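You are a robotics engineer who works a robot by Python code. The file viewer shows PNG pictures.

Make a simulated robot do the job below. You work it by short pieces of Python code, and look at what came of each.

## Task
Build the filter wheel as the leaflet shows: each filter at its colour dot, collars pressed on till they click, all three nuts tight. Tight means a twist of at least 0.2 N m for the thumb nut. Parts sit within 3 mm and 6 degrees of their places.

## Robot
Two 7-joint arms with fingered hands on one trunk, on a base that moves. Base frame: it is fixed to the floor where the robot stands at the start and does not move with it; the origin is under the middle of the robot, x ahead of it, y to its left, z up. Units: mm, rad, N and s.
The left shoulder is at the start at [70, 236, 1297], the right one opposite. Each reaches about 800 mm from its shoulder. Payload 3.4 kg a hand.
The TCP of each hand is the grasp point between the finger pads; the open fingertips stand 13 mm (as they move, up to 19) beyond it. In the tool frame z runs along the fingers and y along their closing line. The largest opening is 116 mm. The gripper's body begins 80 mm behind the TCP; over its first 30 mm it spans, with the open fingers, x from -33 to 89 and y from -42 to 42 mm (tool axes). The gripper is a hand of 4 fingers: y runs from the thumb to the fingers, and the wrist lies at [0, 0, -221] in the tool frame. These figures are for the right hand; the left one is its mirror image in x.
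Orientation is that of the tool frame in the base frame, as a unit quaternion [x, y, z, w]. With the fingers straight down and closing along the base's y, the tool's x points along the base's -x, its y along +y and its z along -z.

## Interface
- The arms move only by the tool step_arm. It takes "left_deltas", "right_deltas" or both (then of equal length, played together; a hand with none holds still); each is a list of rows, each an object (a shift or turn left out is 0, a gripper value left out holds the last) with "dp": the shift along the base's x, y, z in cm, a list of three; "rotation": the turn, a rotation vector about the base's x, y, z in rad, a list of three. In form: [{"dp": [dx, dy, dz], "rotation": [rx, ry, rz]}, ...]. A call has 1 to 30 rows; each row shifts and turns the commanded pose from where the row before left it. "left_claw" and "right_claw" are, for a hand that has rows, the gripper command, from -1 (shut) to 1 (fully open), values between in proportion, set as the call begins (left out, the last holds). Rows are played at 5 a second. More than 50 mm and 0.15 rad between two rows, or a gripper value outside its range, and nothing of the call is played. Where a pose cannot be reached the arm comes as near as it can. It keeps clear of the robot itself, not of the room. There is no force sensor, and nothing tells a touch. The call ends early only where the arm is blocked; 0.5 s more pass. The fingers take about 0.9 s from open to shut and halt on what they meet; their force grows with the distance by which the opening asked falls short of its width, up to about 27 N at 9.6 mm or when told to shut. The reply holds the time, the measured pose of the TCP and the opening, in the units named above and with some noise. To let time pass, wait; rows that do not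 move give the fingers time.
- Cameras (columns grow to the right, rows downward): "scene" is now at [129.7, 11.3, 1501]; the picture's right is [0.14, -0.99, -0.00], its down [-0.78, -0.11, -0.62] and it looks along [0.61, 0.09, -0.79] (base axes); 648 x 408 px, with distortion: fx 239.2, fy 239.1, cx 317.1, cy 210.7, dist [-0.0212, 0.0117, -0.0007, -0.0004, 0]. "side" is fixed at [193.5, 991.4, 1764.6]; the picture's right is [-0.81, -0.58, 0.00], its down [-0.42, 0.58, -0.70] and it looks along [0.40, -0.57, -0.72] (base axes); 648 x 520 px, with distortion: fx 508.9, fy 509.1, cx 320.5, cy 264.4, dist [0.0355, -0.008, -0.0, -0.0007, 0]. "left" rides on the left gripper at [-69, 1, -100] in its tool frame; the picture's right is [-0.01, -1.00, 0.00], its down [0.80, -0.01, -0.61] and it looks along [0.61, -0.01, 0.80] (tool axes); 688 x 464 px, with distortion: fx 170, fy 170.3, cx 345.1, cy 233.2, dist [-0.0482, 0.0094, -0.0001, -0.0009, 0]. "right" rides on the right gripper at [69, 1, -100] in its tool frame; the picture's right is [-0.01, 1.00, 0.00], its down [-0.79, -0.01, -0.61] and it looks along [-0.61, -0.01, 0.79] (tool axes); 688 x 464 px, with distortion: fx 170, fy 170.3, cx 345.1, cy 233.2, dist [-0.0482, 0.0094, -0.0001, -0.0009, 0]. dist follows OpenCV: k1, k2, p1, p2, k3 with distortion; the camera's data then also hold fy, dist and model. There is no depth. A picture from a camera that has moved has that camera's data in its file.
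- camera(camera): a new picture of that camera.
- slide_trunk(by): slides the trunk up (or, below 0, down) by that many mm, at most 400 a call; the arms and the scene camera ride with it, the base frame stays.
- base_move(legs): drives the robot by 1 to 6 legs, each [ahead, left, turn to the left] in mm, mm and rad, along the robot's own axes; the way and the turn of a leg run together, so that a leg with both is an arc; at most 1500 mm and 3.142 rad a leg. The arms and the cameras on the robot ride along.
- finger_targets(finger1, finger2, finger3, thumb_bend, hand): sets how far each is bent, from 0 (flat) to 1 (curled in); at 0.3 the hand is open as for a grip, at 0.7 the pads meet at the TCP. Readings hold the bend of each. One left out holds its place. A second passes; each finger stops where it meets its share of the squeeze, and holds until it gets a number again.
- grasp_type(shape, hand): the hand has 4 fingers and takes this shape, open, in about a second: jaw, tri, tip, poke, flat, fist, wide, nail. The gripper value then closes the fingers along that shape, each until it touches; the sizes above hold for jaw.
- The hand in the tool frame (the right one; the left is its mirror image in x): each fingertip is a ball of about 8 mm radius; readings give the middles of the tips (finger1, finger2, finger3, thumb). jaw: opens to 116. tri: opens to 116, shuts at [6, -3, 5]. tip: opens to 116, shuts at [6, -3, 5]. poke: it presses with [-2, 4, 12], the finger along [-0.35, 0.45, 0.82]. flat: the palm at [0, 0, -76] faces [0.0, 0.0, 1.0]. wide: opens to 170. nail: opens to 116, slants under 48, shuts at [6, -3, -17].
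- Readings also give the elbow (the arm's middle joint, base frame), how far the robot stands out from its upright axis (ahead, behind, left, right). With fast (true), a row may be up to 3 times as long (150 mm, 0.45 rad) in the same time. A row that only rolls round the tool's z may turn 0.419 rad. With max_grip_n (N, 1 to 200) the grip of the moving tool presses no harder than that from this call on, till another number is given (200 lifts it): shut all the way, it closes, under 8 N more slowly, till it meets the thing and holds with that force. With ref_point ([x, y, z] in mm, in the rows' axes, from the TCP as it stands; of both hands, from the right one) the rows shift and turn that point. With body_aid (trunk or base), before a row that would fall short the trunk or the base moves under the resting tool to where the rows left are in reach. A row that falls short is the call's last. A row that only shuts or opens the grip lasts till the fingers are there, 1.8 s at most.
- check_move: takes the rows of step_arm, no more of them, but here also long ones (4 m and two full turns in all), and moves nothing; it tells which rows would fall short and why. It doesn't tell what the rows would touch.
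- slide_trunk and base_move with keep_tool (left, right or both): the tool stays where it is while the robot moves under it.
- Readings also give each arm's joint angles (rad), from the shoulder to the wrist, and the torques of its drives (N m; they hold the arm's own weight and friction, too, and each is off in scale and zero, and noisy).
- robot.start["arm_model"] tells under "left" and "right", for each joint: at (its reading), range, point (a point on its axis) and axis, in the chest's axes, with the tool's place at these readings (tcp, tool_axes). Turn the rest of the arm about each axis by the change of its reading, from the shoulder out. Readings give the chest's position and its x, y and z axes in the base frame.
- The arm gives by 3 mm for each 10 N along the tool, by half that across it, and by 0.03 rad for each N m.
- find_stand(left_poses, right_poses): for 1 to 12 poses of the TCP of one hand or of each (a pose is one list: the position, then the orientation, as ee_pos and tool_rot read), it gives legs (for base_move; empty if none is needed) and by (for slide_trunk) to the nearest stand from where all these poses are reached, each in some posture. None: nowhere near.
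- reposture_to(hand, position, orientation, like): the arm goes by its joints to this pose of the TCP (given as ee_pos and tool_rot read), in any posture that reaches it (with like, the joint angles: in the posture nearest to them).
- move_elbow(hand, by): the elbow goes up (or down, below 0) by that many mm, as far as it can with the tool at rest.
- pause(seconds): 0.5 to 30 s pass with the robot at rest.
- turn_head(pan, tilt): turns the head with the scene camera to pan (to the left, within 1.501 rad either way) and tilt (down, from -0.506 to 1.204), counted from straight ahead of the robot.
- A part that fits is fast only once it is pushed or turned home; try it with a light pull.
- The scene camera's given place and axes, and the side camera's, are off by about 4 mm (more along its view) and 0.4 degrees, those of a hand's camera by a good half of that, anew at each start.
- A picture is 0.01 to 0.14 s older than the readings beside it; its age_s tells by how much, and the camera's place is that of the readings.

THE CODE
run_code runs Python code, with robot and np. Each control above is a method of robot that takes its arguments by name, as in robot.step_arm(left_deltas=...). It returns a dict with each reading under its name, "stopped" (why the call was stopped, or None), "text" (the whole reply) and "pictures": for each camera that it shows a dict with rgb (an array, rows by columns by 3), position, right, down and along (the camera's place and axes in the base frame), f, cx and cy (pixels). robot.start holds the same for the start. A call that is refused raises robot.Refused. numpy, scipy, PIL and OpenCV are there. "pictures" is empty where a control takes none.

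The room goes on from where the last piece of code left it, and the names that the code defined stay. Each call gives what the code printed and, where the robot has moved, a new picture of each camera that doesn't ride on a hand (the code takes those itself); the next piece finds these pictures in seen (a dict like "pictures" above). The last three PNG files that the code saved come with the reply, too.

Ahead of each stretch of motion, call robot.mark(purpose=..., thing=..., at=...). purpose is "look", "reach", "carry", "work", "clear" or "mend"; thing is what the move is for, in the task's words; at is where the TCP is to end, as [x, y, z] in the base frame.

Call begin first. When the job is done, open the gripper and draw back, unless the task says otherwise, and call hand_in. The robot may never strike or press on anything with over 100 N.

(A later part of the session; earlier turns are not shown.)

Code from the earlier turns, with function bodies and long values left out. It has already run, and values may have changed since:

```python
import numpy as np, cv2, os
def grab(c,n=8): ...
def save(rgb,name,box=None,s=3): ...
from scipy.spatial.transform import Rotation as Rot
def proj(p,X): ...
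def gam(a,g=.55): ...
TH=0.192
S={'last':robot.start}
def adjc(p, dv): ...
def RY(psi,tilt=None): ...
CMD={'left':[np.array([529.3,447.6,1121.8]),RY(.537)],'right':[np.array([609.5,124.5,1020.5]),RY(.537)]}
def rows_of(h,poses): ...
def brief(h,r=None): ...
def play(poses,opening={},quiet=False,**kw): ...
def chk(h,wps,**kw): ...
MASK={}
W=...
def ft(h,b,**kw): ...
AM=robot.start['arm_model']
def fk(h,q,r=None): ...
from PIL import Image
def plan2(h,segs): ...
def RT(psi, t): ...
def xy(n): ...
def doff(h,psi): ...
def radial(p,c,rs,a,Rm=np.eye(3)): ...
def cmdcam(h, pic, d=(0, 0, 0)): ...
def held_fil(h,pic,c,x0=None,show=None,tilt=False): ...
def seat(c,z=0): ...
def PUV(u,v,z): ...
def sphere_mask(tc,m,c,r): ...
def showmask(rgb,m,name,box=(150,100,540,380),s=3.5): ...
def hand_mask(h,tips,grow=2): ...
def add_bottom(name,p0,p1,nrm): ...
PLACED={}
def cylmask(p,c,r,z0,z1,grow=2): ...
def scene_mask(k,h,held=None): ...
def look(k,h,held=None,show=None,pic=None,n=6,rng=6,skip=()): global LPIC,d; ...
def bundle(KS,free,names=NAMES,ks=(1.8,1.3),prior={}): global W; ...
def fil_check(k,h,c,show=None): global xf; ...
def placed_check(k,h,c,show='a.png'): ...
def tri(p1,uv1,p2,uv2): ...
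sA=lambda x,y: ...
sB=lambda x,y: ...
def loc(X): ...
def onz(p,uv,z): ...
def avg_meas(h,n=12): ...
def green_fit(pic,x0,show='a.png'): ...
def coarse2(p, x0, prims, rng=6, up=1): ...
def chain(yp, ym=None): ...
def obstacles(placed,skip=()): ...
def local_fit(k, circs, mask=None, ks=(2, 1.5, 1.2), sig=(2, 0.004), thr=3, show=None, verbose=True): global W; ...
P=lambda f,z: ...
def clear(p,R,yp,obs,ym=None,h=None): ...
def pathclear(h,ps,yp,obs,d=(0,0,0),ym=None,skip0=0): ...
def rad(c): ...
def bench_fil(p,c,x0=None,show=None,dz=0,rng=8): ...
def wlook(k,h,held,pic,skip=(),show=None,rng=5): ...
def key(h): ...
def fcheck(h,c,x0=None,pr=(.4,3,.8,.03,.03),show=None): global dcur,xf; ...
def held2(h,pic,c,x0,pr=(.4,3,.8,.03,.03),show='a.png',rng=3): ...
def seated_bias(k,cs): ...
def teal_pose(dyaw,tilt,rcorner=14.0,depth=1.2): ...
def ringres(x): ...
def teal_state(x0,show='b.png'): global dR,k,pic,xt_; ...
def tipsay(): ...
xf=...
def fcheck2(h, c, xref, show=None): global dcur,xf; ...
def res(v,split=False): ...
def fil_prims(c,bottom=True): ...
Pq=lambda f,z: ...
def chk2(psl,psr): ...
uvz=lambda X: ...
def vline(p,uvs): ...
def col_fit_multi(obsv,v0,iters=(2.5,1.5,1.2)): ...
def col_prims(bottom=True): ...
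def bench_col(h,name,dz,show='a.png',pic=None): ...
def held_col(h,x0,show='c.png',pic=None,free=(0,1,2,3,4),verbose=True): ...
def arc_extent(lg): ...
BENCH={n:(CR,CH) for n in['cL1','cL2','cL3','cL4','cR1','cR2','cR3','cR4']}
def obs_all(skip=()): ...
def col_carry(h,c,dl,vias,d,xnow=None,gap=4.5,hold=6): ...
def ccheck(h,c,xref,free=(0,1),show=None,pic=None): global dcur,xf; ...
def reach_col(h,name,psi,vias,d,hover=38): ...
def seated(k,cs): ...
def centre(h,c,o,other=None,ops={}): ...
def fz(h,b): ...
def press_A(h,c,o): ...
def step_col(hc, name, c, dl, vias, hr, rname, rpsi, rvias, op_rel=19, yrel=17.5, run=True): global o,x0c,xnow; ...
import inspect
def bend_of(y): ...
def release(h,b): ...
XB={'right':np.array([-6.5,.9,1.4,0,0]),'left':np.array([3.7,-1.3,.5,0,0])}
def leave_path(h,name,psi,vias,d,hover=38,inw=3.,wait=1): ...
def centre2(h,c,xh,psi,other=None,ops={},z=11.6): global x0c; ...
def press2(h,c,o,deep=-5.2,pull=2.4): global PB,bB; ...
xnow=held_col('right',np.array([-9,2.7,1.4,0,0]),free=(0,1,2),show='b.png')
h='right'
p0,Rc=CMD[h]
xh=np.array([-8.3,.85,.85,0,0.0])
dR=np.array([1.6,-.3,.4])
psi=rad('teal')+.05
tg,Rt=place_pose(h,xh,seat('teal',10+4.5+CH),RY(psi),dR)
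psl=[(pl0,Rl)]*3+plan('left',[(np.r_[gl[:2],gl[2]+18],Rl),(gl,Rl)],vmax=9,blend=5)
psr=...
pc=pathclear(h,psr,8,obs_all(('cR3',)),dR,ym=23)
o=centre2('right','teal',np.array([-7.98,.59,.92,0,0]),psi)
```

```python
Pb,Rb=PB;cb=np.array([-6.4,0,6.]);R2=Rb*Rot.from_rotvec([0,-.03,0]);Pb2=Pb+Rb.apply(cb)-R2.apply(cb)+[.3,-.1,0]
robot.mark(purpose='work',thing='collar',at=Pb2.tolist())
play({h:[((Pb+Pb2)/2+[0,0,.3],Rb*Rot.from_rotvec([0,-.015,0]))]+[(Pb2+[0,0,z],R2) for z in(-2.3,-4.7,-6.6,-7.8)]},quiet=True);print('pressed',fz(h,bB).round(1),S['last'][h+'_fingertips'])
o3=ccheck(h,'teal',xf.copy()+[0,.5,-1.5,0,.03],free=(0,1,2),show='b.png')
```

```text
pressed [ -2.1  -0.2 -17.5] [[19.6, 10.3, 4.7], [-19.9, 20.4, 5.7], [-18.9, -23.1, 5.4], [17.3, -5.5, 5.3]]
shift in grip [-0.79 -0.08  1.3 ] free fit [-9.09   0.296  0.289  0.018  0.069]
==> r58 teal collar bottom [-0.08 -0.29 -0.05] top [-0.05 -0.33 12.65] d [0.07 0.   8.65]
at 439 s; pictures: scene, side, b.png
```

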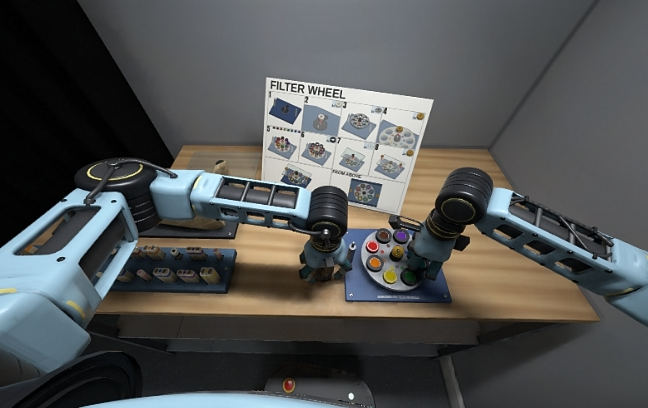

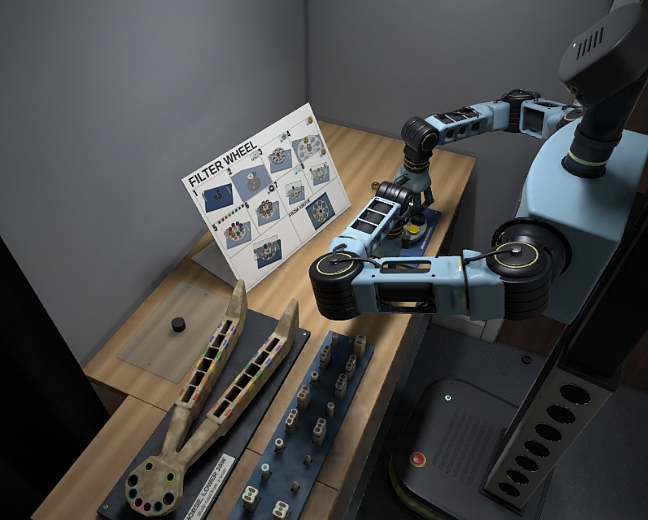

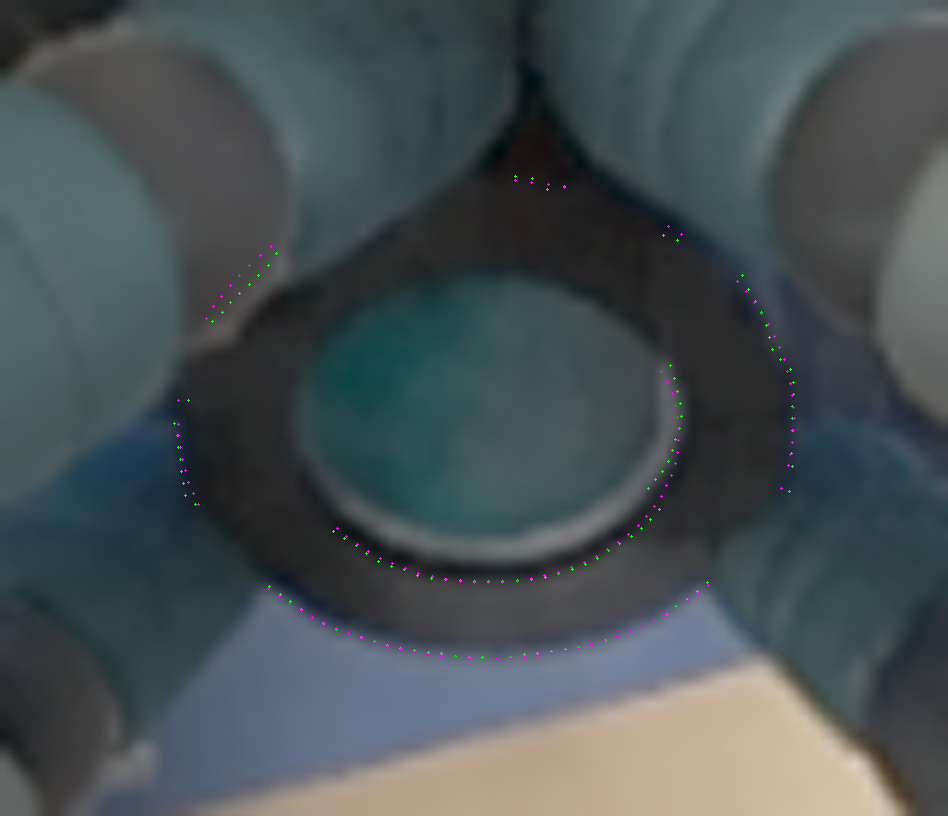

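```python
play({h:[(Pb2+[0,0,z],R2) for z in(-4.5,-1.2,1.0,2.2)]},quiet=True);print('pull',fz(h,bB).round(1),S['last'][h+'_fingertips'])
o4=ccheck(h,'teal',xf.copy(),free=(0,1,2),show='b.png')
```

```text
pull [1.9 1.7 2.5] [[19.6, 10.3, 4.7], [-19.9, 20.4, 5.7], [-19.0, -24.3, 5.5], [17.9, -3.9, 5.0]]
shift in grip [-0.37 -0.38  1.3 ] free fit [-8.913 -0.356  3.129  0.023 -0.083]
==> r59 teal collar bottom [ 0.03 -1.34  1.23] top [ 0.02 -1.4  13.93] d [ 0.59 -0.73  1.23]
at 441 s; pictures: scene, side, b.png
```

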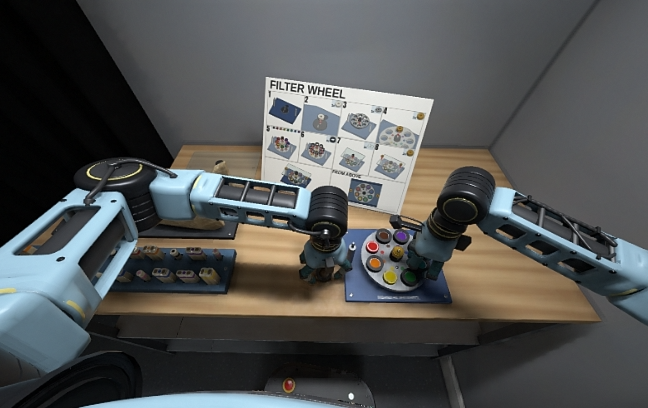

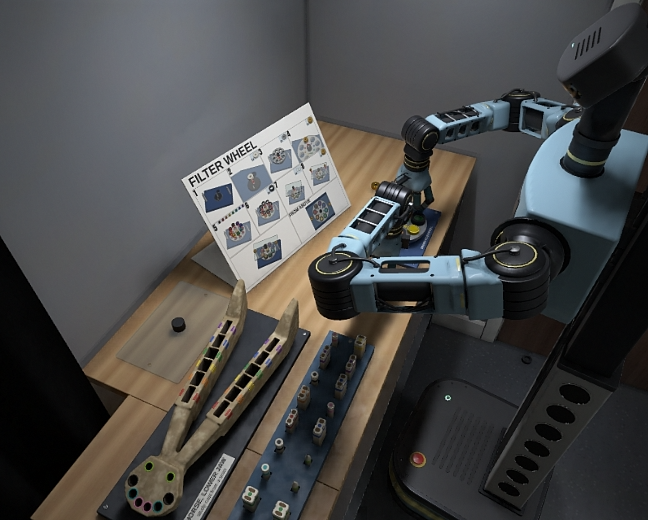

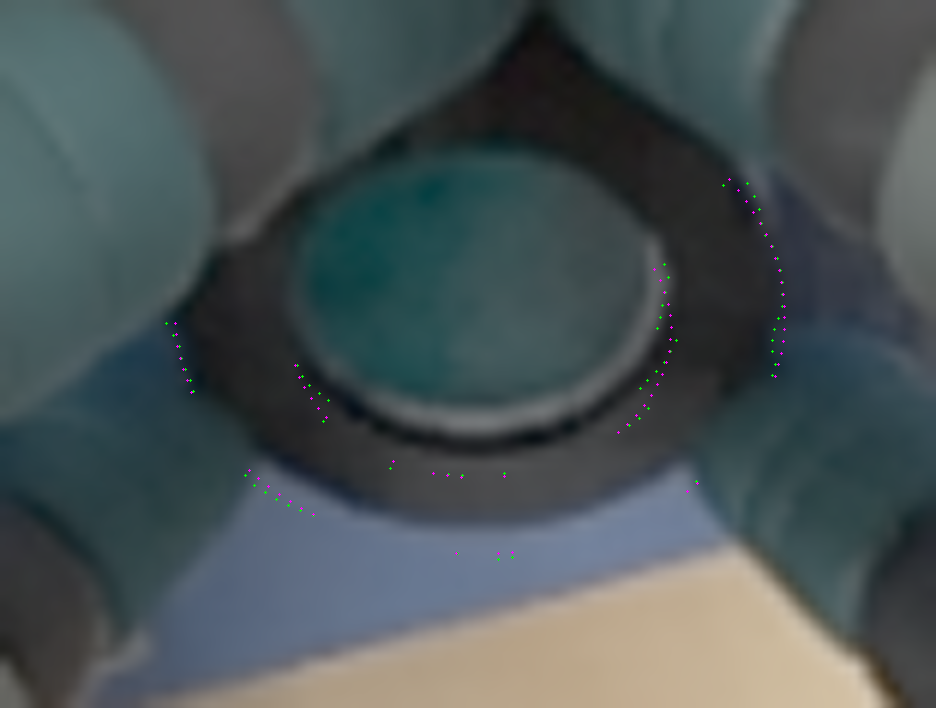

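```python
o4=ccheck(h,'teal',np.array([-8.6,-.3,4.2,0,.03]),free=(0,1,2),show='b.png')
```

```text
shift in grip [ 0.75 -0.32 -1.4 ] free fit [-7.992 -0.595  2.517 -0.006  0.056]
==> r60 teal collar bottom [-0.1   0.03  0.3 ] top [-0.11 -0.03 13.  ] d [ 0.59 -0.73  1.23]
at 441 s; pictures: b.png
```

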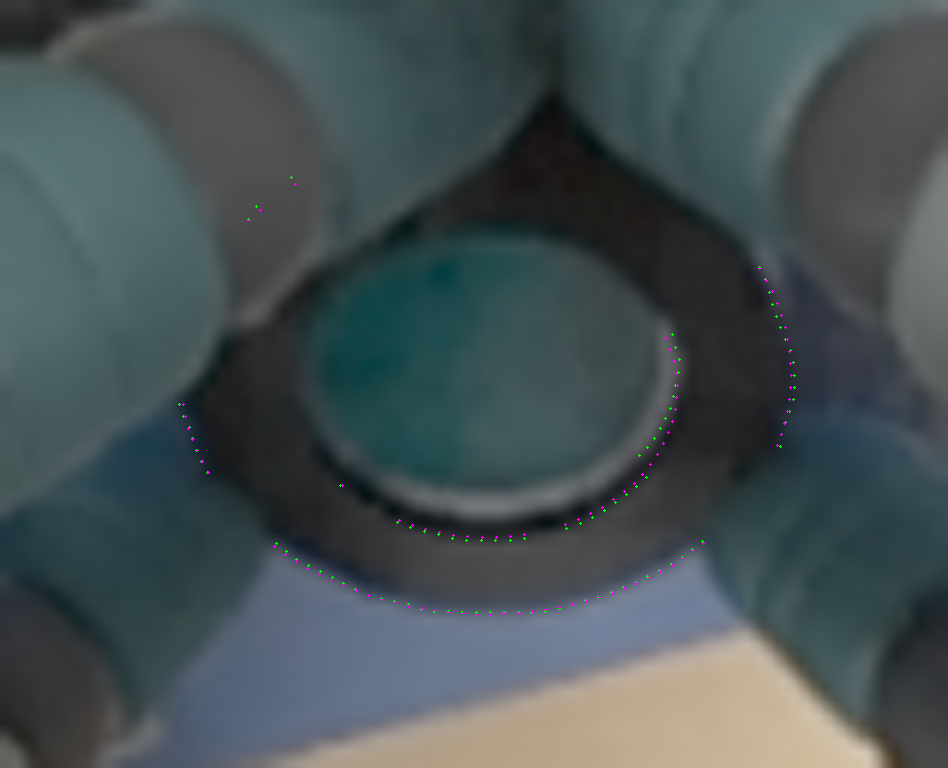

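```python
r=ft('right',None,finger2=bend_of(16),finger3=bend_of(18));print(fz(h,bB).round(1))
o5=ccheck(h,'teal',xf.copy(),free=(0,1,2))
p0,Rc=CMD[h];play({h:[(p0+[0,0,1],Rc),(p0+[0,0,2.2],Rc)]},quiet=True);print('pull',fz(h,bB).round(1),S['last'][h+'_fingertips'])
o6=ccheck(h,'teal',xf+[0,0,1.2,0,0],free=(1,2),show='a.png')
```

```text
right t 441.7 pos [601.5   8.3 904.9] err [-0.7  0.2  1. ] rerr [ 0.003 -0.001  0.   ] yaw -1.735 open 1.8 
  q [1.021, 0.901, -1.199, 2.1, 1.237, -1.698, 1.347] tq [7.98, 1.22, 5.36, 1.7, 0.59, 0.1, -0.13] 
  elbow [462.8, -254.5, 1105.7] tips [[19.6, 10.3, 4.7], [-19.4, 19.0, 5.0], [-19.0, -24.3, 5.5], [17.7, -5.6, 3.6]] [0.68, 0.62, 0.59, 0.73]
[-0.1  2.7  1.9]
shift in grip [-0.05 -0.3   0.2 ] free fit [-8.306 -0.778  3.079  0.017  0.053]
==> r61 teal collar bottom [-0.07 -0.19  0.07] top [-0.09 -0.26 12.77] d [ 0.91 -0.97  1.2 ]
pull [0.9 3.1 3.8] [[19.6, 10.3, 4.7], [-19.4, 19.0, 5.0], [-18.8, -23.3, 6.2], [17.7, -5.6, 3.6]]
shift in grip [ 0.    0.06 -0.03] free fit [-8.057 -0.822  3.93  -0.001  0.056]
==> r62 teal collar bottom [-0.16 -0.3  -0.02] top [-0.16 -0.36 12.68] d [ 0.77 -1.02  0.08]
at 443 s; pictures: scene, side, a.png
```

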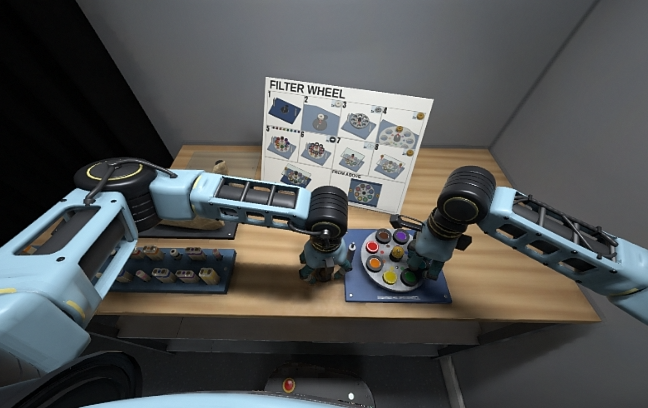

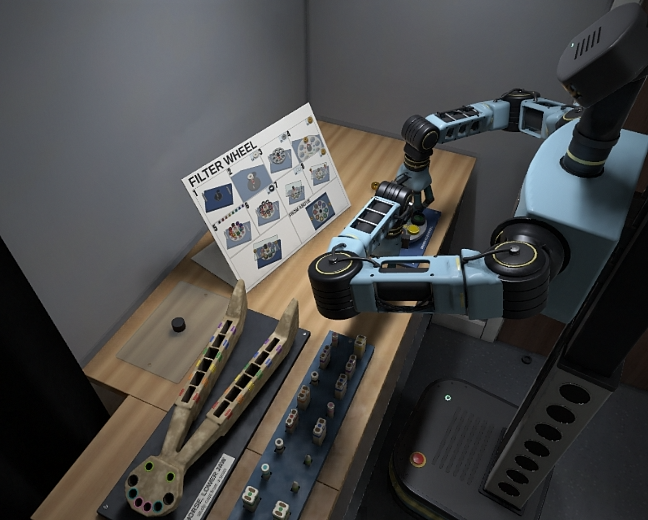

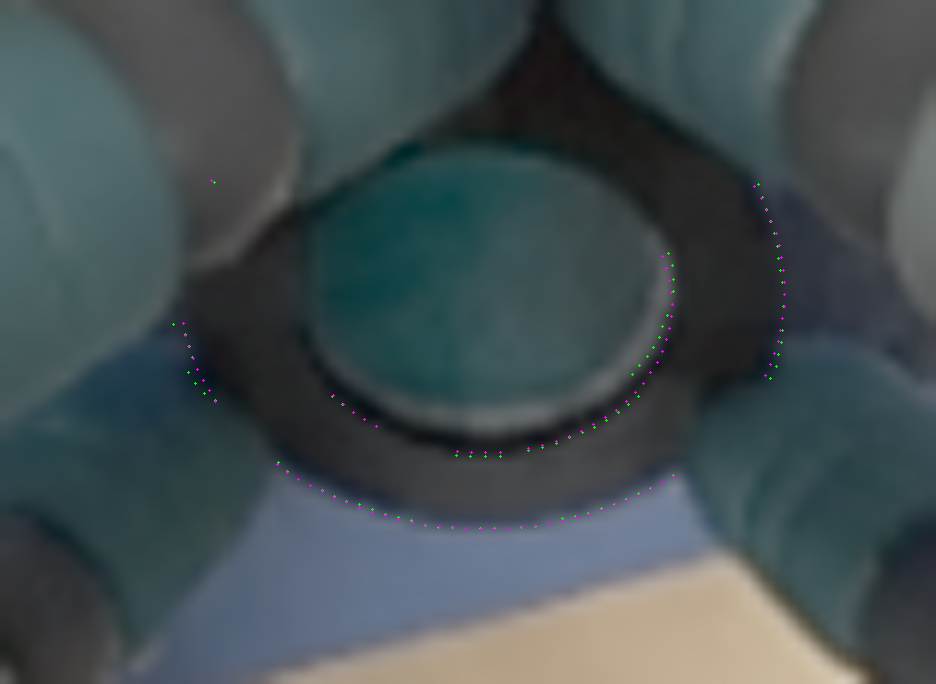

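```python
PLACED['teal']='collar'
robot.mark(purpose='clear',thing='collar',at=CMD['right'][0].tolist())
r=ft('right',None,finger2=bend_of(26),finger3=bend_of(29))
ps_=grab('side',16);im=gam(ps_['rgb'],.5);save(im[290:420,420:620],'a.png',s=6)
print([k for k in W if 'side' in k or 'scene' in k])
```

```text
right t 443.9 pos [600.3   8.9 906.8] err [-1.9  0.8  0.7] rerr [0.002 0.    0.   ] yaw -1.735 open 0.9 
  q [1.025, 0.901, -1.197, 2.1, 1.243, -1.702, 1.349] tq [8.37, 1.96, 5.83, 1.22, 0.04, 0.06, -0.13] 
  elbow [461.0, -255.3, 1109.4] tips [[19.6, 10.3, 4.7], [-18.4, 26.9, 5.0], [-18.7, -30.2, 4.3], [19.4, -5.1, 4.7]] [0.68, 0.57, 0.55, 0.72]
['m_scene0', 'm_scene1', 'm_scene2', 'm_scene3', 'm_scene4', 'm_scene5', 'm_side0', 'm_side1', 'm_side2', 'm_side3', 'm_side4', 'm_side5']
at 444 s; pictures: scene, side, a.png
```

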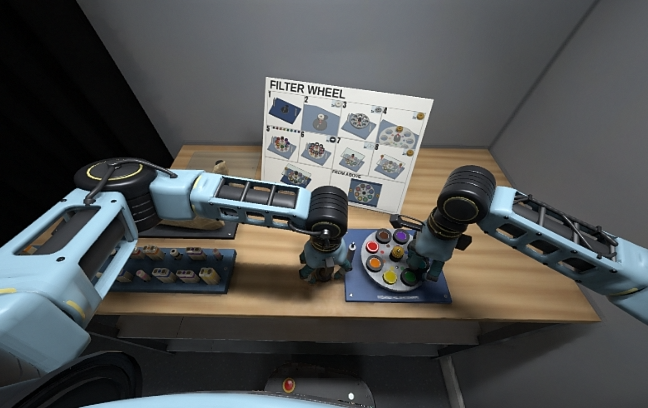

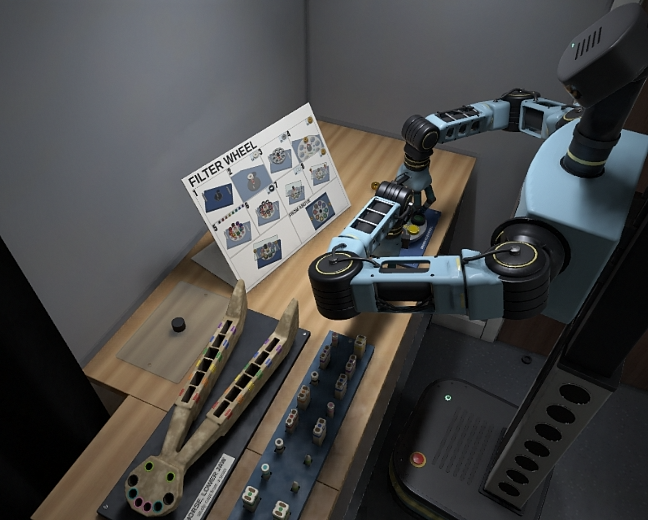

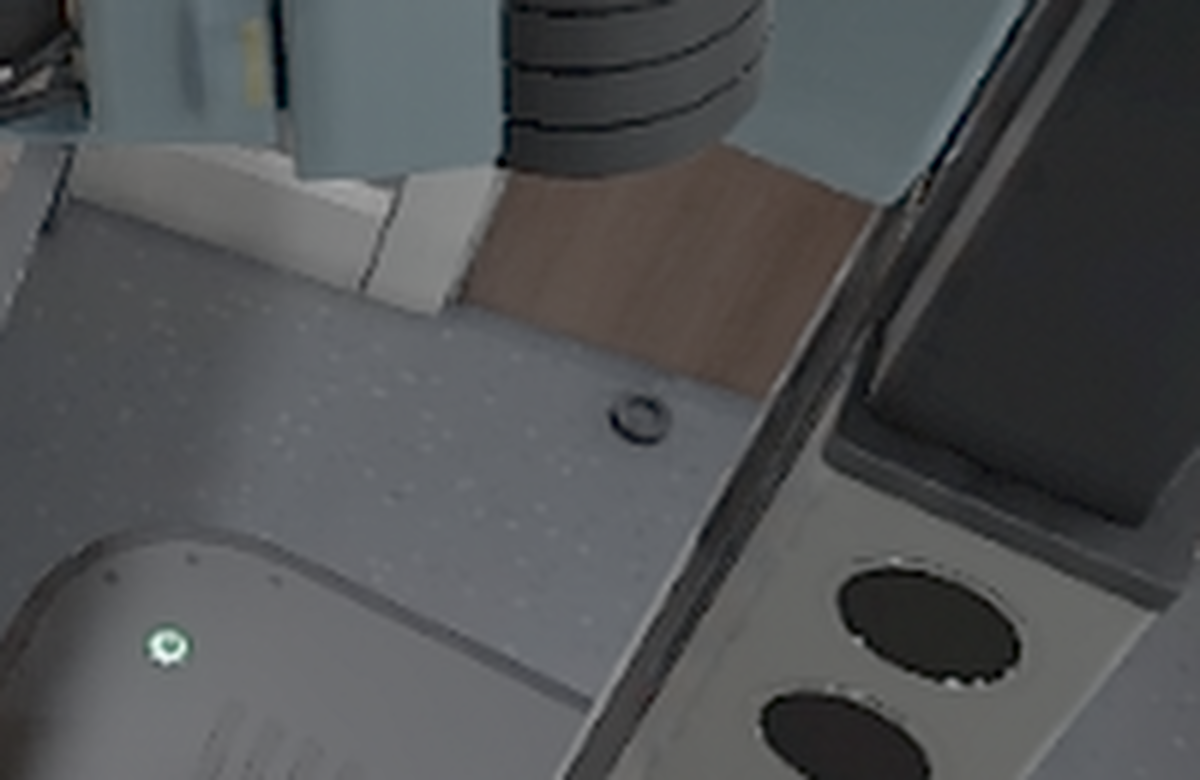

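```python
PS=adjc(ps_,np.array([W[f'm_side{j}'] for j in range(6)]))
px=lambda x,y:(420+(x+.5)/6-.5,290+(y+.5)/6-.5)
for n,(x,y),z in(('collar',(641,417),10),('door a',(465,303),0),('door b',(758,398),0),('frame',(440,315),0),('frame2',(362,292),0),('skirt',(75,200),0)):
    X=onz(PS,px(x,y),z);print(n,X.round(1),uvz(X))
am=robot.start['arm_model'];print(am['right'])
print(S['last']['text'][-600:])
```

```text
collar [ 183.8 -443.8   10. ] [  95.7 -470.7   10. ]
door a [ 316.3 -472.1    0. ] [ 220.4 -523.8    0. ]
door b [ 124.8 -513.5    0. ] [  24.5 -527.9    0. ]
frame [ 326.5 -452.2    0. ] [ 234.2 -506.2    0. ]
frame2 [ 378.5 -438.8    0. ] [ 287.8 -503.     0. ]
skirt [ 579.2 -394.     0. ] [ 493.4 -497.3    0. ]
{'at': [1.1507, 0.6435, -0.97861, 2.08253, 1.41948, -2.01167, -0.26599], 'range': [[-1.15192, 2.96706], [-0.40143, 2.56563], [-2.56563, 2.56563], [0.03491, 2.51327], [-2.86234, 2.86234], [-2.00713, 2.00713], [-3.00197, 3.00197]], 'point': [[66.2, -169.5, 0.3], [66.2, -236.4, 0.2], [126.2, -285.6, -26.4], [285.7, -381.4, -79.6], [336.5, -302.4, -41.8], [385.2, -122.3, 46.5], [385.5, -122.3, -8.5]], 'axis': [[0.0, -1.0, -0.0002], [-0.4052, 0.0002, -0.9142], [0.7314, -0.6, -0.3243], [0.03, -0.4467, 0.8942], [0.236, 0.8725, 0.4279], [0.9647, -0.2632, 0.0047], [0.0048, 0.0, -1.0]], 'slides': [False, False, False, False, False, False, False], 'tcp': [386.3, -122.3, -174.9], 'tool_axes': [[-1.0, 0.0003, -0.0048], [0.0003, 1.0, 0.0], [0.0048, 0.0, -1.0]]}
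rs
right_bend: [0.68, 0.57, 0.55, 0.72]
right_fingertips: [[19.6, 10.3, 4.7], [-18.4, 26.9, 5.0], [-18.7, -30.2, 4.3], [19.4, -5.1, 4.7]]
right_joint angles: [1.025, 0.901, -1.197, 2.1, 1.243, -1.702, 1.349]
right_joint torques: [8.37, 1.96, 5.83, 1.22, 0.04, 0.06, -0.13]
right_elbow: [461.0, -255.3, 1109.4]
trunk travel left (down, up): [-704.0, 236.0]
robot x, y, heading: [191.3, 161.6, 0.066]
stands out: [457.0, 263.0, 386.0, 504.0]
chest position: [196.4, 161.2, 1196.0]
chest axes: [[0.9978, 0.0659, -0.0026], [-0.0659, 0.9978, 0.0006], [0.0027, -0.0004, 1.0]]
head pan, tilt: [0.145, 0.906]
at 444 s; pictures: none, as the robot has not moved
```

```python
pic=grab('right',16);pr_=cmdcam('right',pic)
im=gam(pic['rgb'],.55);s=4;box=(0,60,330,464)
A=cv2.resize(np.clip(im[box[1]:box[3],box[0]:box[2]],0,255).astype(np.uint8),None,fx=s,fy=s,interpolation=cv2.INTER_LANCZOS4)
import itertools
for u in range(-900,501,200):
    for z in range(0,1401,200):
        q=np.ravel(proj(pr_,PUV(u,-524,z)[None]))
        x,y=(q[0]-box[0]+.5)*s,(q[1]-box[1]+.5)*s
        if (PUV(u,-524,z)-pr_['position'])@pr_['along']>50 and 0<x<A.shape[1] and 0<y<A.shape[0]:
            cv2.circle(A,(int(x),int(y)),2,(255,255,0),-1);cv2.putText(A,f'{u},{z}',(int(x)+3,int(y)),0,.36,(255,255,0),1)
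Image.fromarray(A).save('a.png')
```

```text
at 444 s; pictures: a.png
```

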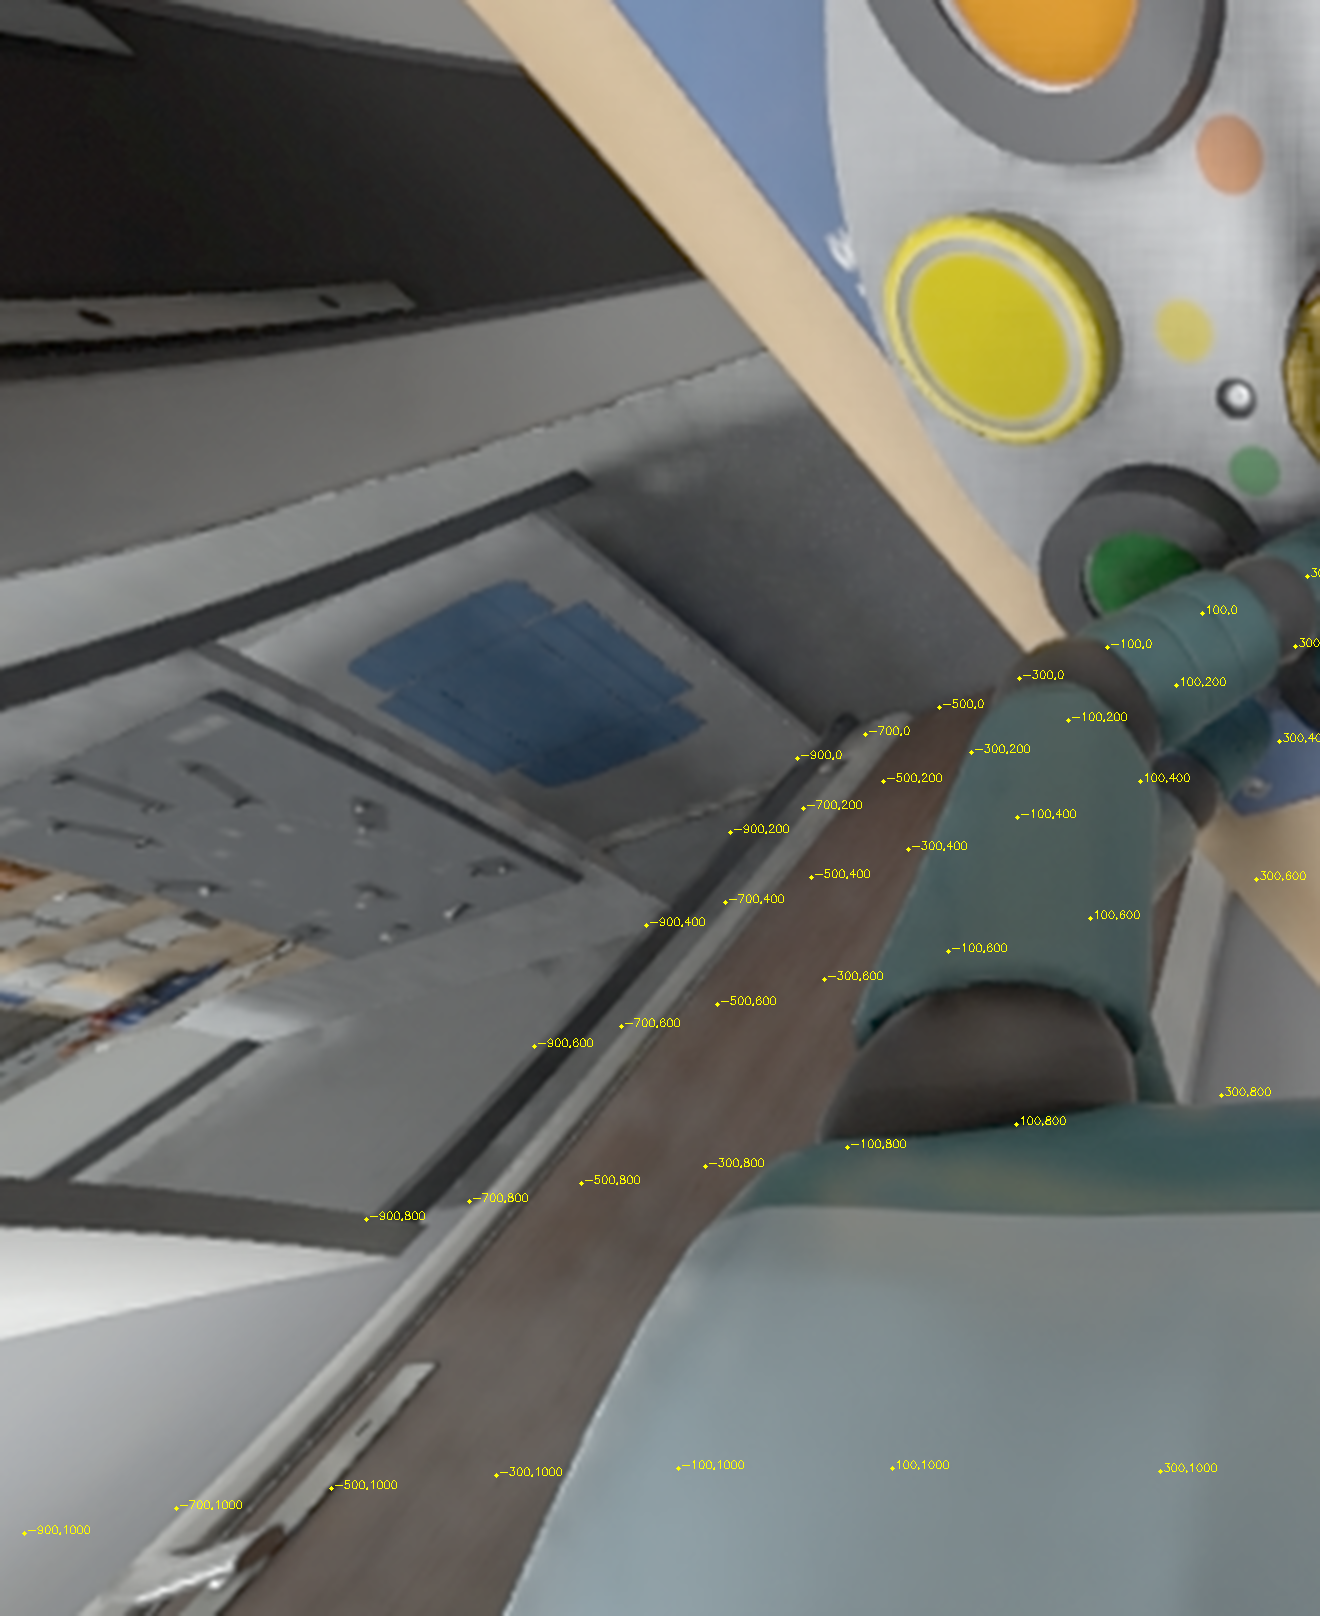

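```python
xnow=held_col('left',XB['left'],free=(0,1,2),show='b.png');print(xnow)
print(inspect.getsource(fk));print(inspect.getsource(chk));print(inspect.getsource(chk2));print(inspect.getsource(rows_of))
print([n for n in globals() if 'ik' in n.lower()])
```

```text
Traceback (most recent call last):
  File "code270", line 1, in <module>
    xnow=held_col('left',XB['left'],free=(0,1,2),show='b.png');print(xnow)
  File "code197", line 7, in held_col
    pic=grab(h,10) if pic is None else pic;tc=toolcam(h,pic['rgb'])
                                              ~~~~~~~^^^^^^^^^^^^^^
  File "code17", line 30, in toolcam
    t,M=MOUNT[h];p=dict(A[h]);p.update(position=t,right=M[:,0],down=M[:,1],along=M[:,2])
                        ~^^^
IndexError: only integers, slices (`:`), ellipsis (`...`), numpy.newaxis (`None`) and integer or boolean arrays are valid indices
at 444 s; pictures: none, as the robot has not moved
```

```python
import types,dis
def uses(name):
    out=[]
    def rec(c): return any(i.opname=='LOAD_GLOBAL' and i.argval==name for i in dis.get_instructions(c)) or any(rec(k) for k in c.co_consts if isinstance(k,types.CodeType))
    for n_,f_ in list(globals().items()):
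        if isinstance(f_,types.FunctionType) and f_.__globals__ is globals() and rec(f_.__code__): out.append(n_)
    return out
for nm in('A','s','box','u','z','x','y','q','n','px','im','am','X','G','g','ob','sh','ex','ey','p','R_','t_','pc','ps2','off_','x1','cb','R2','R1','p1','y0','z0','k','PS','out','depth','pr_','ps_'): 
    if uses(nm): print(nm,uses(nm))
```

```text
A ['toolcam']
x ['wheel_state']
X ['teal_pose']
p ['ringres']
k ['teal_state', 'tipsay']
at 444 s; pictures: none, as the robot has not moved
```

```python
A={c:grab(c,1) for c in('left','right','scene','side')}
xnow=held_col('left',XB['left'],free=(0,1,2),show='b.png');print(xnow)
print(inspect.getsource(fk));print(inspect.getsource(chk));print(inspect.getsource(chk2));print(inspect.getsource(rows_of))
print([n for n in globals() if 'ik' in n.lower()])
```

```text
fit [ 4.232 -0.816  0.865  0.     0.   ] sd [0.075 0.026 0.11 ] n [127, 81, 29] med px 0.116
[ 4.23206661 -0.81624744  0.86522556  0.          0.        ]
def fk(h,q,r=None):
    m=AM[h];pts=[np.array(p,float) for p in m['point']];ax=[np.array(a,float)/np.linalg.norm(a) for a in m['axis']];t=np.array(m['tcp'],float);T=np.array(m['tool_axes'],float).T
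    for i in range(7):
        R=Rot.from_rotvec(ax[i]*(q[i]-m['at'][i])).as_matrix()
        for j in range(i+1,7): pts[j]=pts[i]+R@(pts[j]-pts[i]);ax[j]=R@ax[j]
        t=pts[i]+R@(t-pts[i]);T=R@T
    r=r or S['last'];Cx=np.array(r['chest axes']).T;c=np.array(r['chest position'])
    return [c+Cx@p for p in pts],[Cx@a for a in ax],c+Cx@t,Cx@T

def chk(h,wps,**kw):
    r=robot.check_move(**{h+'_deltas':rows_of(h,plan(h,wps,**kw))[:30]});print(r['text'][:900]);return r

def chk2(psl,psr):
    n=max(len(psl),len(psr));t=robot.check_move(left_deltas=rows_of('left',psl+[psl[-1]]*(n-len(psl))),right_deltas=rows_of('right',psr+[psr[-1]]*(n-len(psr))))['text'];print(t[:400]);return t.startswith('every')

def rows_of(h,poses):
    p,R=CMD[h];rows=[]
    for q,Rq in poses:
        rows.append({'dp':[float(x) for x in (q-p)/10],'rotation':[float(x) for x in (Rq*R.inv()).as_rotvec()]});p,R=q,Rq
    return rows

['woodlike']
at 444 s; pictures: b.png
```

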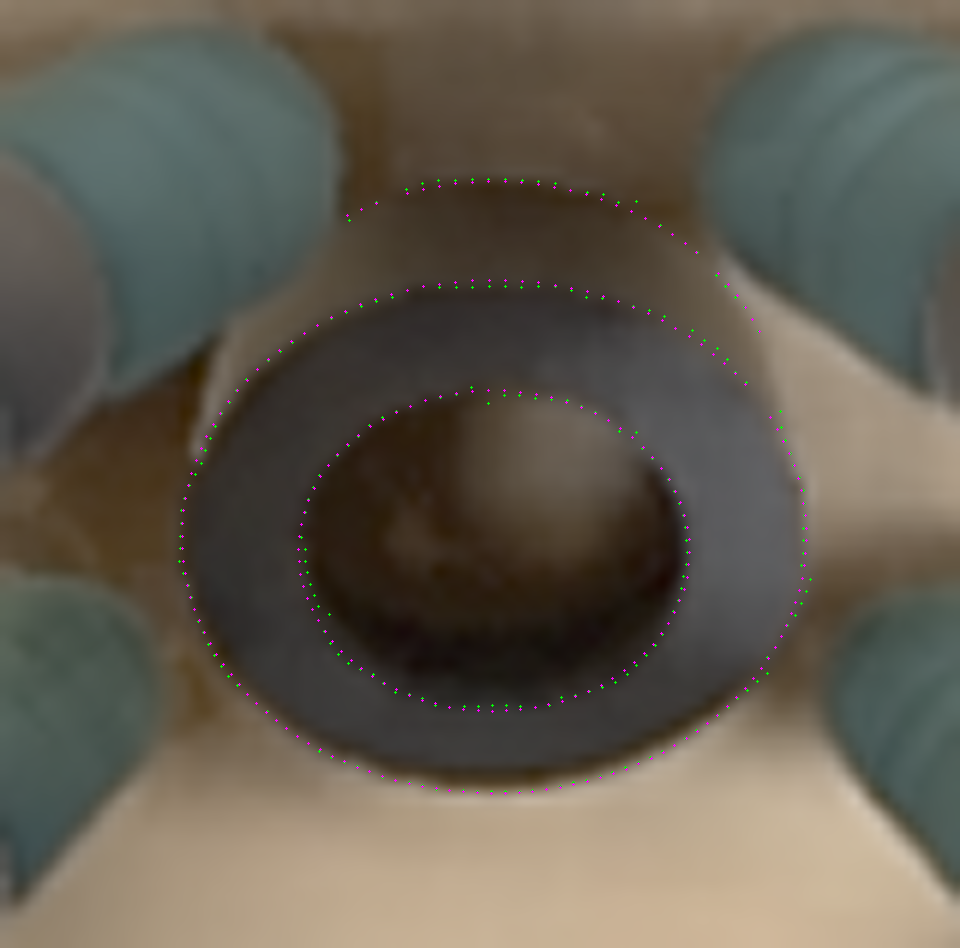

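```python
from scipy.optimize import least_squares
def rr(dz=0): r_=dict(S['last']);r_['chest position']=list(np.array(r_['chest position'])+[0,0,dz]);return r_
def ik(h,p,R,q0,dz=0,fix=None,w0=1e-3):
    lim=np.array(AM[h]['range']);r_=rr(dz);Rm=R.as_matrix();q0=np.clip(q0,lim[:,0]+1e-3,lim[:,1]-1e-3)
    def f(q):
        pts,ax,t,T=fk(h,q,r_);e=np.r_[(t-p)/100,Rot.from_matrix(T@Rm.T).as_rotvec(),(q-q0)*w0]
        return e if fix is None else np.r_[e,q[fix[0]]-fix[1]]
    s_=least_squares(f,q0,bounds=(lim[:,0],lim[:,1]));pts,ax,t,T=fk(h,s_.x,r_)
    return s_.x,float(np.linalg.norm(s_.fun[:6])),pts
CF=PUV(95.7,-470.7,0)
def tiltR(psi,a): return RY(psi)*Rot.from_rotvec([0,a,0])
for a in(.15,-.15): print(a,'tool z',uvz(tiltR(TH-np.pi/2,a).apply([0,0,100.])),'tool x',uvz(tiltR(TH-np.pi/2,a).apply([100.,0,0])))
for dz in(-560,-620,-680):
    print('dz',dz);q_=np.array([.3,1.5,-1.,1.5,1.4,-1.3,0])
    for q3 in(-1.6,-1.3,-1.0,-.7,-.4,-.1):
        q_,e,pts=ik('right',CF+PUV(0,12,13),tiltR(TH-np.pi/2,-.1),q_,dz,(2,q3))
        print('  ',q_.round(2),round(e,3),'elbow',uvz(pts[3]),'wrist',uvz(pts[5]),'sh',uvz(pts[1]))
```

```text
0.15 tool z [  0.   14.9 -98.9] tool x [ 0.  98.9 14.9]
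-0.15 tool z [ -0.  -14.9 -98.9] tool x [  0.   98.9 -14.9]
dz -560
   [-0.28  1.18 -1.6   0.98  1.28  0.33  0.23] 0.0 elbow [ 192.9 -357.9  511.3] wrist [  95.7 -436.6  233.3] sh [ 259.4 -122.1  636. ]
   [-0.47  1.18 -1.3   0.98  1.07  0.27  0.31] 0.0 elbow [ 177.7 -355.2  515.4] wrist [  95.7 -436.6  233.3] sh [ 259.4 -122.1  636. ]
   [-0.64  1.14 -1.    0.98  0.75  0.21  0.49] 0.0 elbow [ 161.3 -350.3  518.2] wrist [  95.7 -436.6  233.3] sh [ 259.4 -122.1  636. ]
   [-0.8   1.08 -0.7   0.98  0.21  0.18  0.87] 0.0 elbow [ 142.9 -342.   519.2] wrist [  95.7 -436.6  233.3] sh [ 259.4 -122.1  636. ]
   [-0.91  0.99 -0.4   0.98 -0.54  0.19  1.43] 0.0 elbow [ 121.9 -328.2  517. ] wrist [  95.7 -436.6  233.3] sh [ 259.4 -122.1  636. ]
   [-0.97  0.85 -0.1   0.98 -1.15  0.29  1.79] 0.0 elbow [ 100.1 -306.6  509. ] wrist [  95.7 -436.6  233.3] sh [ 259.4 -122.1  636. ]
dz -620
   [-0.32  1.43 -1.6   1.31  1.53  0.36 -0.04] 0.0 elbow [ 204.5 -384.   513.2] wrist [  95.7 -436.6  233.3] sh [ 259.4 -122.1  576. ]
   [-0.58  1.43 -1.3   1.31  1.48  0.33 -0.03] 0.0 elbow [ 196.3 -382.8  516. ] wrist [  95.7 -436.6  233.3] sh [ 259.4 -122.1  576. ]
   [-0.83  1.41 -1.    1.31  1.41  0.29 -0.02] 0.0 elbow [ 187.  -381.   518.8] wrist [  95.7 -436.6  233.3] sh [ 259.4 -122.1  576. ]
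   [-1.07  1.37 -0.7   1.31  1.29  0.24  0.03] 0.0 elbow [ 174.4 -377.8  521.9] wrist [  95.7 -436.6  233.3] sh [ 259.4 -122.1  576. ]
   [-1.15  1.28 -0.47  1.22  0.33  0.19  0.86] 0.099 elbow [ 154.4 -368.7  515.2] wrist [ 100.5 -452.   226.9] sh [ 259.4 -122.1  576. ]
   [-1.15  1.05 -0.12  1.04 -0.64  0.46  1.51] 0.21 elbow [ 115.  -340.7  493.1] wrist [  92.4 -478.7  222.1] sh [ 259.4 -122.1  576. ]
dz -680
   [-0.38  1.64 -1.6   1.55  1.6   0.42 -0.11] 0.0 elbow [ 220.9 -394.1  508. ] wrist [  95.7 -436.6  233.3] sh [ 259.4 -122.1  516. ]
   [-0.7   1.65 -1.3   1.55  1.62  0.44 -0.11] 0.0 elbow [ 226.3 -394.8  505.6] wrist [  95.7 -436.6  233.3] sh [ 259.4 -122.1  516. ]
   [-1.03  1.66 -1.    1.55  1.65  0.47 -0.11] 0.0 elbow [ 232.8 -395.3  502.5] wrist [  95.7 -436.6  233.3] sh [ 259.4 -122.1  516. ]
   [-1.15  1.67 -0.85  1.54  1.65  0.38 -0.1 ] 0.084 elbow [ 237.5 -395.7  500.6] wrist [ 109.8 -439.   227.2] sh [ 259.4 -122.1  516. ]
   [-1.15  1.66 -0.74  1.5   1.28  0.15  0.26] 0.253 elbow [ 237.7 -395.5  498.3] wrist [ 140.7 -450.4  214.6] sh [ 259.4 -122.1  516. ]
   [-1.15  1.1  -0.12  0.81  2.74 -0.94 -1.85] 0.472 elbow [ 125.7 -349.3  438.3] wrist [  67.3 -538.6  206.5] sh [ 259.4 -122.1  516. ]
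at 444 s; pictures: none, as the robot has not moved
```

```python
def rr2(u,v,hd,cz):
    a=TH+hd;c=PUV(u,v,cz)+5*np.array([np.cos(a),np.sin(a),0])
    return {'chest position':list(c),'chest axes':[[np.cos(a),np.sin(a),0],[-np.sin(a),np.cos(a),0],[0,0,1]]}
def ik2(h,p,R,q0,r_,fix=None,w0=2e-2):
    lim=np.array(AM[h]['range']);Rm=R.as_matrix();q0=np.clip(q0,lim[:,0]+1e-3,lim[:,1]-1e-3)
    def f(q):
        pts,ax,t,T=fk(h,q,r_);e=np.r_[(t-p)/100,Rot.from_matrix(T@Rm.T).as_rotvec()]*10
        return np.r_[e,(q-q0)*w0] if fix is None else np.r_[e,q[fix[0]]-fix[1]]
    s_=least_squares(f,q0,bounds=(lim[:,0],lim[:,1]));pts,ax,t,T=fk(h,s_.x,r_)
    return s_.x,float(np.linalg.norm(s_.fun[:6])/10),pts
for st in((-40,122,-.126),(-80,122,-.126),(-60,122,-.5),(-100,150,-.5),(-60,190,-.8)):
  for cz in(600,510):
    r_=rr2(*st,cz);print(st,cz);q_=np.array([.6,1.0,-1.,1.2,1.4,-.4,0])
    for q3 in(-1.5,-1.1,-.7):
        q_,e,pts=ik2('right',CF+PUV(0,12,13),tiltR(TH-np.pi/2,-.08),q_,r_,(2,q3))
        print('  ',q_.round(2),round(e,3),'elbow',uvz(pts[3]),'wrist',uvz(pts[5]))
```

```text
(-40, 122, -0.126) 600
   [ 0.29  1.35 -1.5   1.29  1.47 -0.35 -0.07] 0.0 elbow [  -4.3 -383.   515.8] wrist [  95.7 -441.   233.7]
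   [-0.02  1.33 -1.1   1.29  1.4  -0.42 -0.09] 0.0 elbow [ -20.7 -379.8  508.7] wrist [  95.7 -441.   233.7]
   [-0.31  1.26 -0.7   1.29  1.3  -0.51 -0.14] 0.0 elbow [ -40.7 -373.1  497.7] wrist [  95.7 -441.   233.7]
(-40, 122, -0.126) 510
   [ 0.37  1.66 -1.5   1.66  1.4  -0.44  0.03] 0.0 elbow [ -30.4 -394.6  507.3] wrist [  95.7 -441.   233.7]
   [-0.07  1.67 -1.1   1.66  1.43 -0.4   0.05] 0.0 elbow [ -20.6 -395.5  511.8] wrist [  95.7 -441.   233.7]
   [-0.53  1.72 -0.7   1.66  1.47 -0.34  0.07] 0.0 elbow [  -3.6 -396.2  518.4] wrist [  95.7 -441.   233.7]
(-80, 122, -0.126) 600
   [ 0.39  1.29 -1.5   1.23  1.48 -0.45 -0.09] 0.0 elbow [ -29.9 -379.   504.5] wrist [  95.7 -441.   233.7]
   [ 0.09  1.26 -1.1   1.23  1.38 -0.53 -0.11] 0.0 elbow [ -47.9 -375.   494.4] wrist [  95.7 -441.   233.7]
   [-0.17  1.19 -0.7   1.23  1.26 -0.63 -0.16] 0.0 elbow [ -68.6 -366.6  479.5] wrist [  95.7 -441.   233.7]
(-80, 122, -0.126) 510
   [ 0.49  1.59 -1.5   1.6   1.41 -0.56  0.02] 0.0 elbow [ -61.1 -394.8  491. ] wrist [  95.7 -441.   233.7]
   [ 0.08  1.59 -1.1   1.6   1.41 -0.55  0.02] 0.0 elbow [ -59.2 -395.   492.2] wrist [  95.7 -441.   233.7]
   [-0.34  1.6  -0.7   1.6   1.43 -0.53  0.03] 0.0 elbow [ -56.1 -395.4  494.1] wrist [  95.7 -441.   233.7]
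(-60, 122, -0.5) 600
   [ 0.7   0.9  -1.5   1.04  1.27 -0.75 -0.22] 0.0 elbow [ -94.7 -352.2  454.6] wrist [  95.7 -441.   233.7]
   [ 0.48  0.86 -1.1   1.04  1.08 -0.87 -0.29] 0.0 elbow [-111.3 -336.8  431.8] wrist [  95.7 -441.   233.7]
   [ 0.3   0.76 -0.7   1.04  0.86 -0.99 -0.39] 0.0 elbow [-121.4 -313.4  405.6] wrist [  95.7 -441.   233.7]
(-60, 122, -0.5) 510
   [ 0.83  1.16 -1.5   1.44  1.23 -0.92 -0.09] 0.0 elbow [-137.  -378.   420.3] wrist [  95.7 -441.   233.7]
   [ 0.53  1.13 -1.1   1.44  1.11 -1.03 -0.14] 0.0 elbow [-151.4 -366.3  395.9] wrist [  95.7 -441.   233.7]
   [ 0.27  1.03 -0.7   1.44  0.97 -1.15 -0.22] 0.0 elbow [-163.  -346.8  364.5] wrist [  95.7 -441.   233.7]
(-100, 150, -0.5) 600
   [ 0.78  0.7  -1.5   0.68  1.44 -0.79 -0.46] 0.0 elbow [ -82.3 -304.1  439.9] wrist [  95.7 -441.   233.7]
   [ 0.64  0.67 -1.1   0.68  1.15 -0.89 -0.5 ] 0.0 elbow [ -92.3 -293.3  422.9] wrist [  95.7 -441.   233.7]
   [ 0.52  0.59 -0.7   0.68  0.86 -0.98 -0.57] 0.0 elbow [ -96.  -277.4  405.2] wrist [  95.7 -441.   233.7]
(-100, 150, -0.5) 510
   [ 0.9   1.01 -1.5   1.2   1.31 -0.96 -0.22] 0.0 elbow [-136.7 -345.8  406.5] wrist [  95.7 -441.   233.7]
   [ 0.65  0.97 -1.1   1.2   1.14 -1.08 -0.27] 0.0 elbow [-149.6 -333.2  379.1] wrist [  95.7 -441.   233.7]
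   [ 0.44  0.87 -0.7   1.2   0.93 -1.21 -0.36] 0.0 elbow [-156.6 -312.6  346.8] wrist [  95.7 -441.   233.7]
(-60, 190, -0.8) 600
   [ 0.87  0.25 -1.5   0.2   1.44 -0.66 -0.79] 0.213 elbow [ -62.3 -204.4  427.5] wrist [  68.3 -402.4  236. ]
   [ 0.83  0.24 -1.1   0.2   1.06 -0.7  -0.81] 0.213 elbow [ -62.3 -204.3  427.5] wrist [  68.3 -402.4  236. ]
   [ 0.8   0.21 -0.7   0.2   0.7  -0.72 -0.85] 0.214 elbow [ -62.3 -204.3  427.5] wrist [  68.3 -402.4  236. ]
(-60, 190, -0.8) 510
   [ 1.03  0.46 -1.5   0.57  1.38 -1.03 -0.64] 0.0 elbow [ -93.3 -252.1  380.5] wrist [  95.7 -441.   233.7]
   [ 0.92  0.43 -1.1   0.57  1.04 -1.12 -0.68] 0.0 elbow [ -95.8 -242.7  363.9] wrist [  95.7 -441.   233.7]
   [ 0.82  0.36 -0.7   0.57  0.7  -1.2  -0.75] 0.0 elbow [ -92.  -230.2  348.8] wrist [  95.7 -441.   233.7]
at 444 s; pictures: none, as the robot has not moved
```

```python
p0,Rc=CMD['right'];ex=Rc.apply([1,0,0])
psr=[(p0+ex*1.2+[0,0,.8],Rc),(p0+ex*1.8+[0,0,5],Rc),(p0+ex*1.8+[0,0,13],Rc),(p0+ex*1.8+[0,0,20],Rc)]
h='left';pl0,Rl=CMD[h];g=pl0+Rl.apply(xnow[:3]-np.array([4.2,-1,.3]))
robot.mark(purpose='reach',thing='collar',at=g.tolist())
play({'right':psr,'left':[(g,Rl)]},quiet=True,max_grip_n=8)
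r=ft(h,None,finger1=.70,thumb_bend=.715,finger2=bend_of(19),finger3=bend_of(19))
xg=held_col(h,XB[h],free=(0,1,2),show='b.png');xg5=held_col(h,xg,show=None)
```

```text
left t 446.6 pos [554.7 216.5 864.8] err [ 0.4 -2.4 -1.3] rerr [0.003 0.005 0.003] yaw 0.403 open 0.2 
  q [1.309, 0.452, -1.665, 1.948, -1.869, 1.471, 0.288] tq [11.5, -0.66, 5.13, 1.33, -0.05, -0.05, 0.02] 
  elbow [490.9, 511.2, 1126.6] tips [[-19.3, 10.4, 4.3], [18.5, 22.8, 5.4], [18.7, -20.5, 4.3], [-18.7, -4.8, 2.9]] [0.68, 0.6, 0.61, 0.73]
fit [ 4.382 -0.286  0.822  0.     0.   ] sd [0.11  0.031 0.153] n [81, 68, 4] med px 0.124
fit [ 3.981 -0.279  0.163 -0.003 -0.017] sd [0.141 0.033 0.21  0.006 0.005] n [82, 70, 4] med px 0.136
at 447 s; pictures: scene, side, b.png
```

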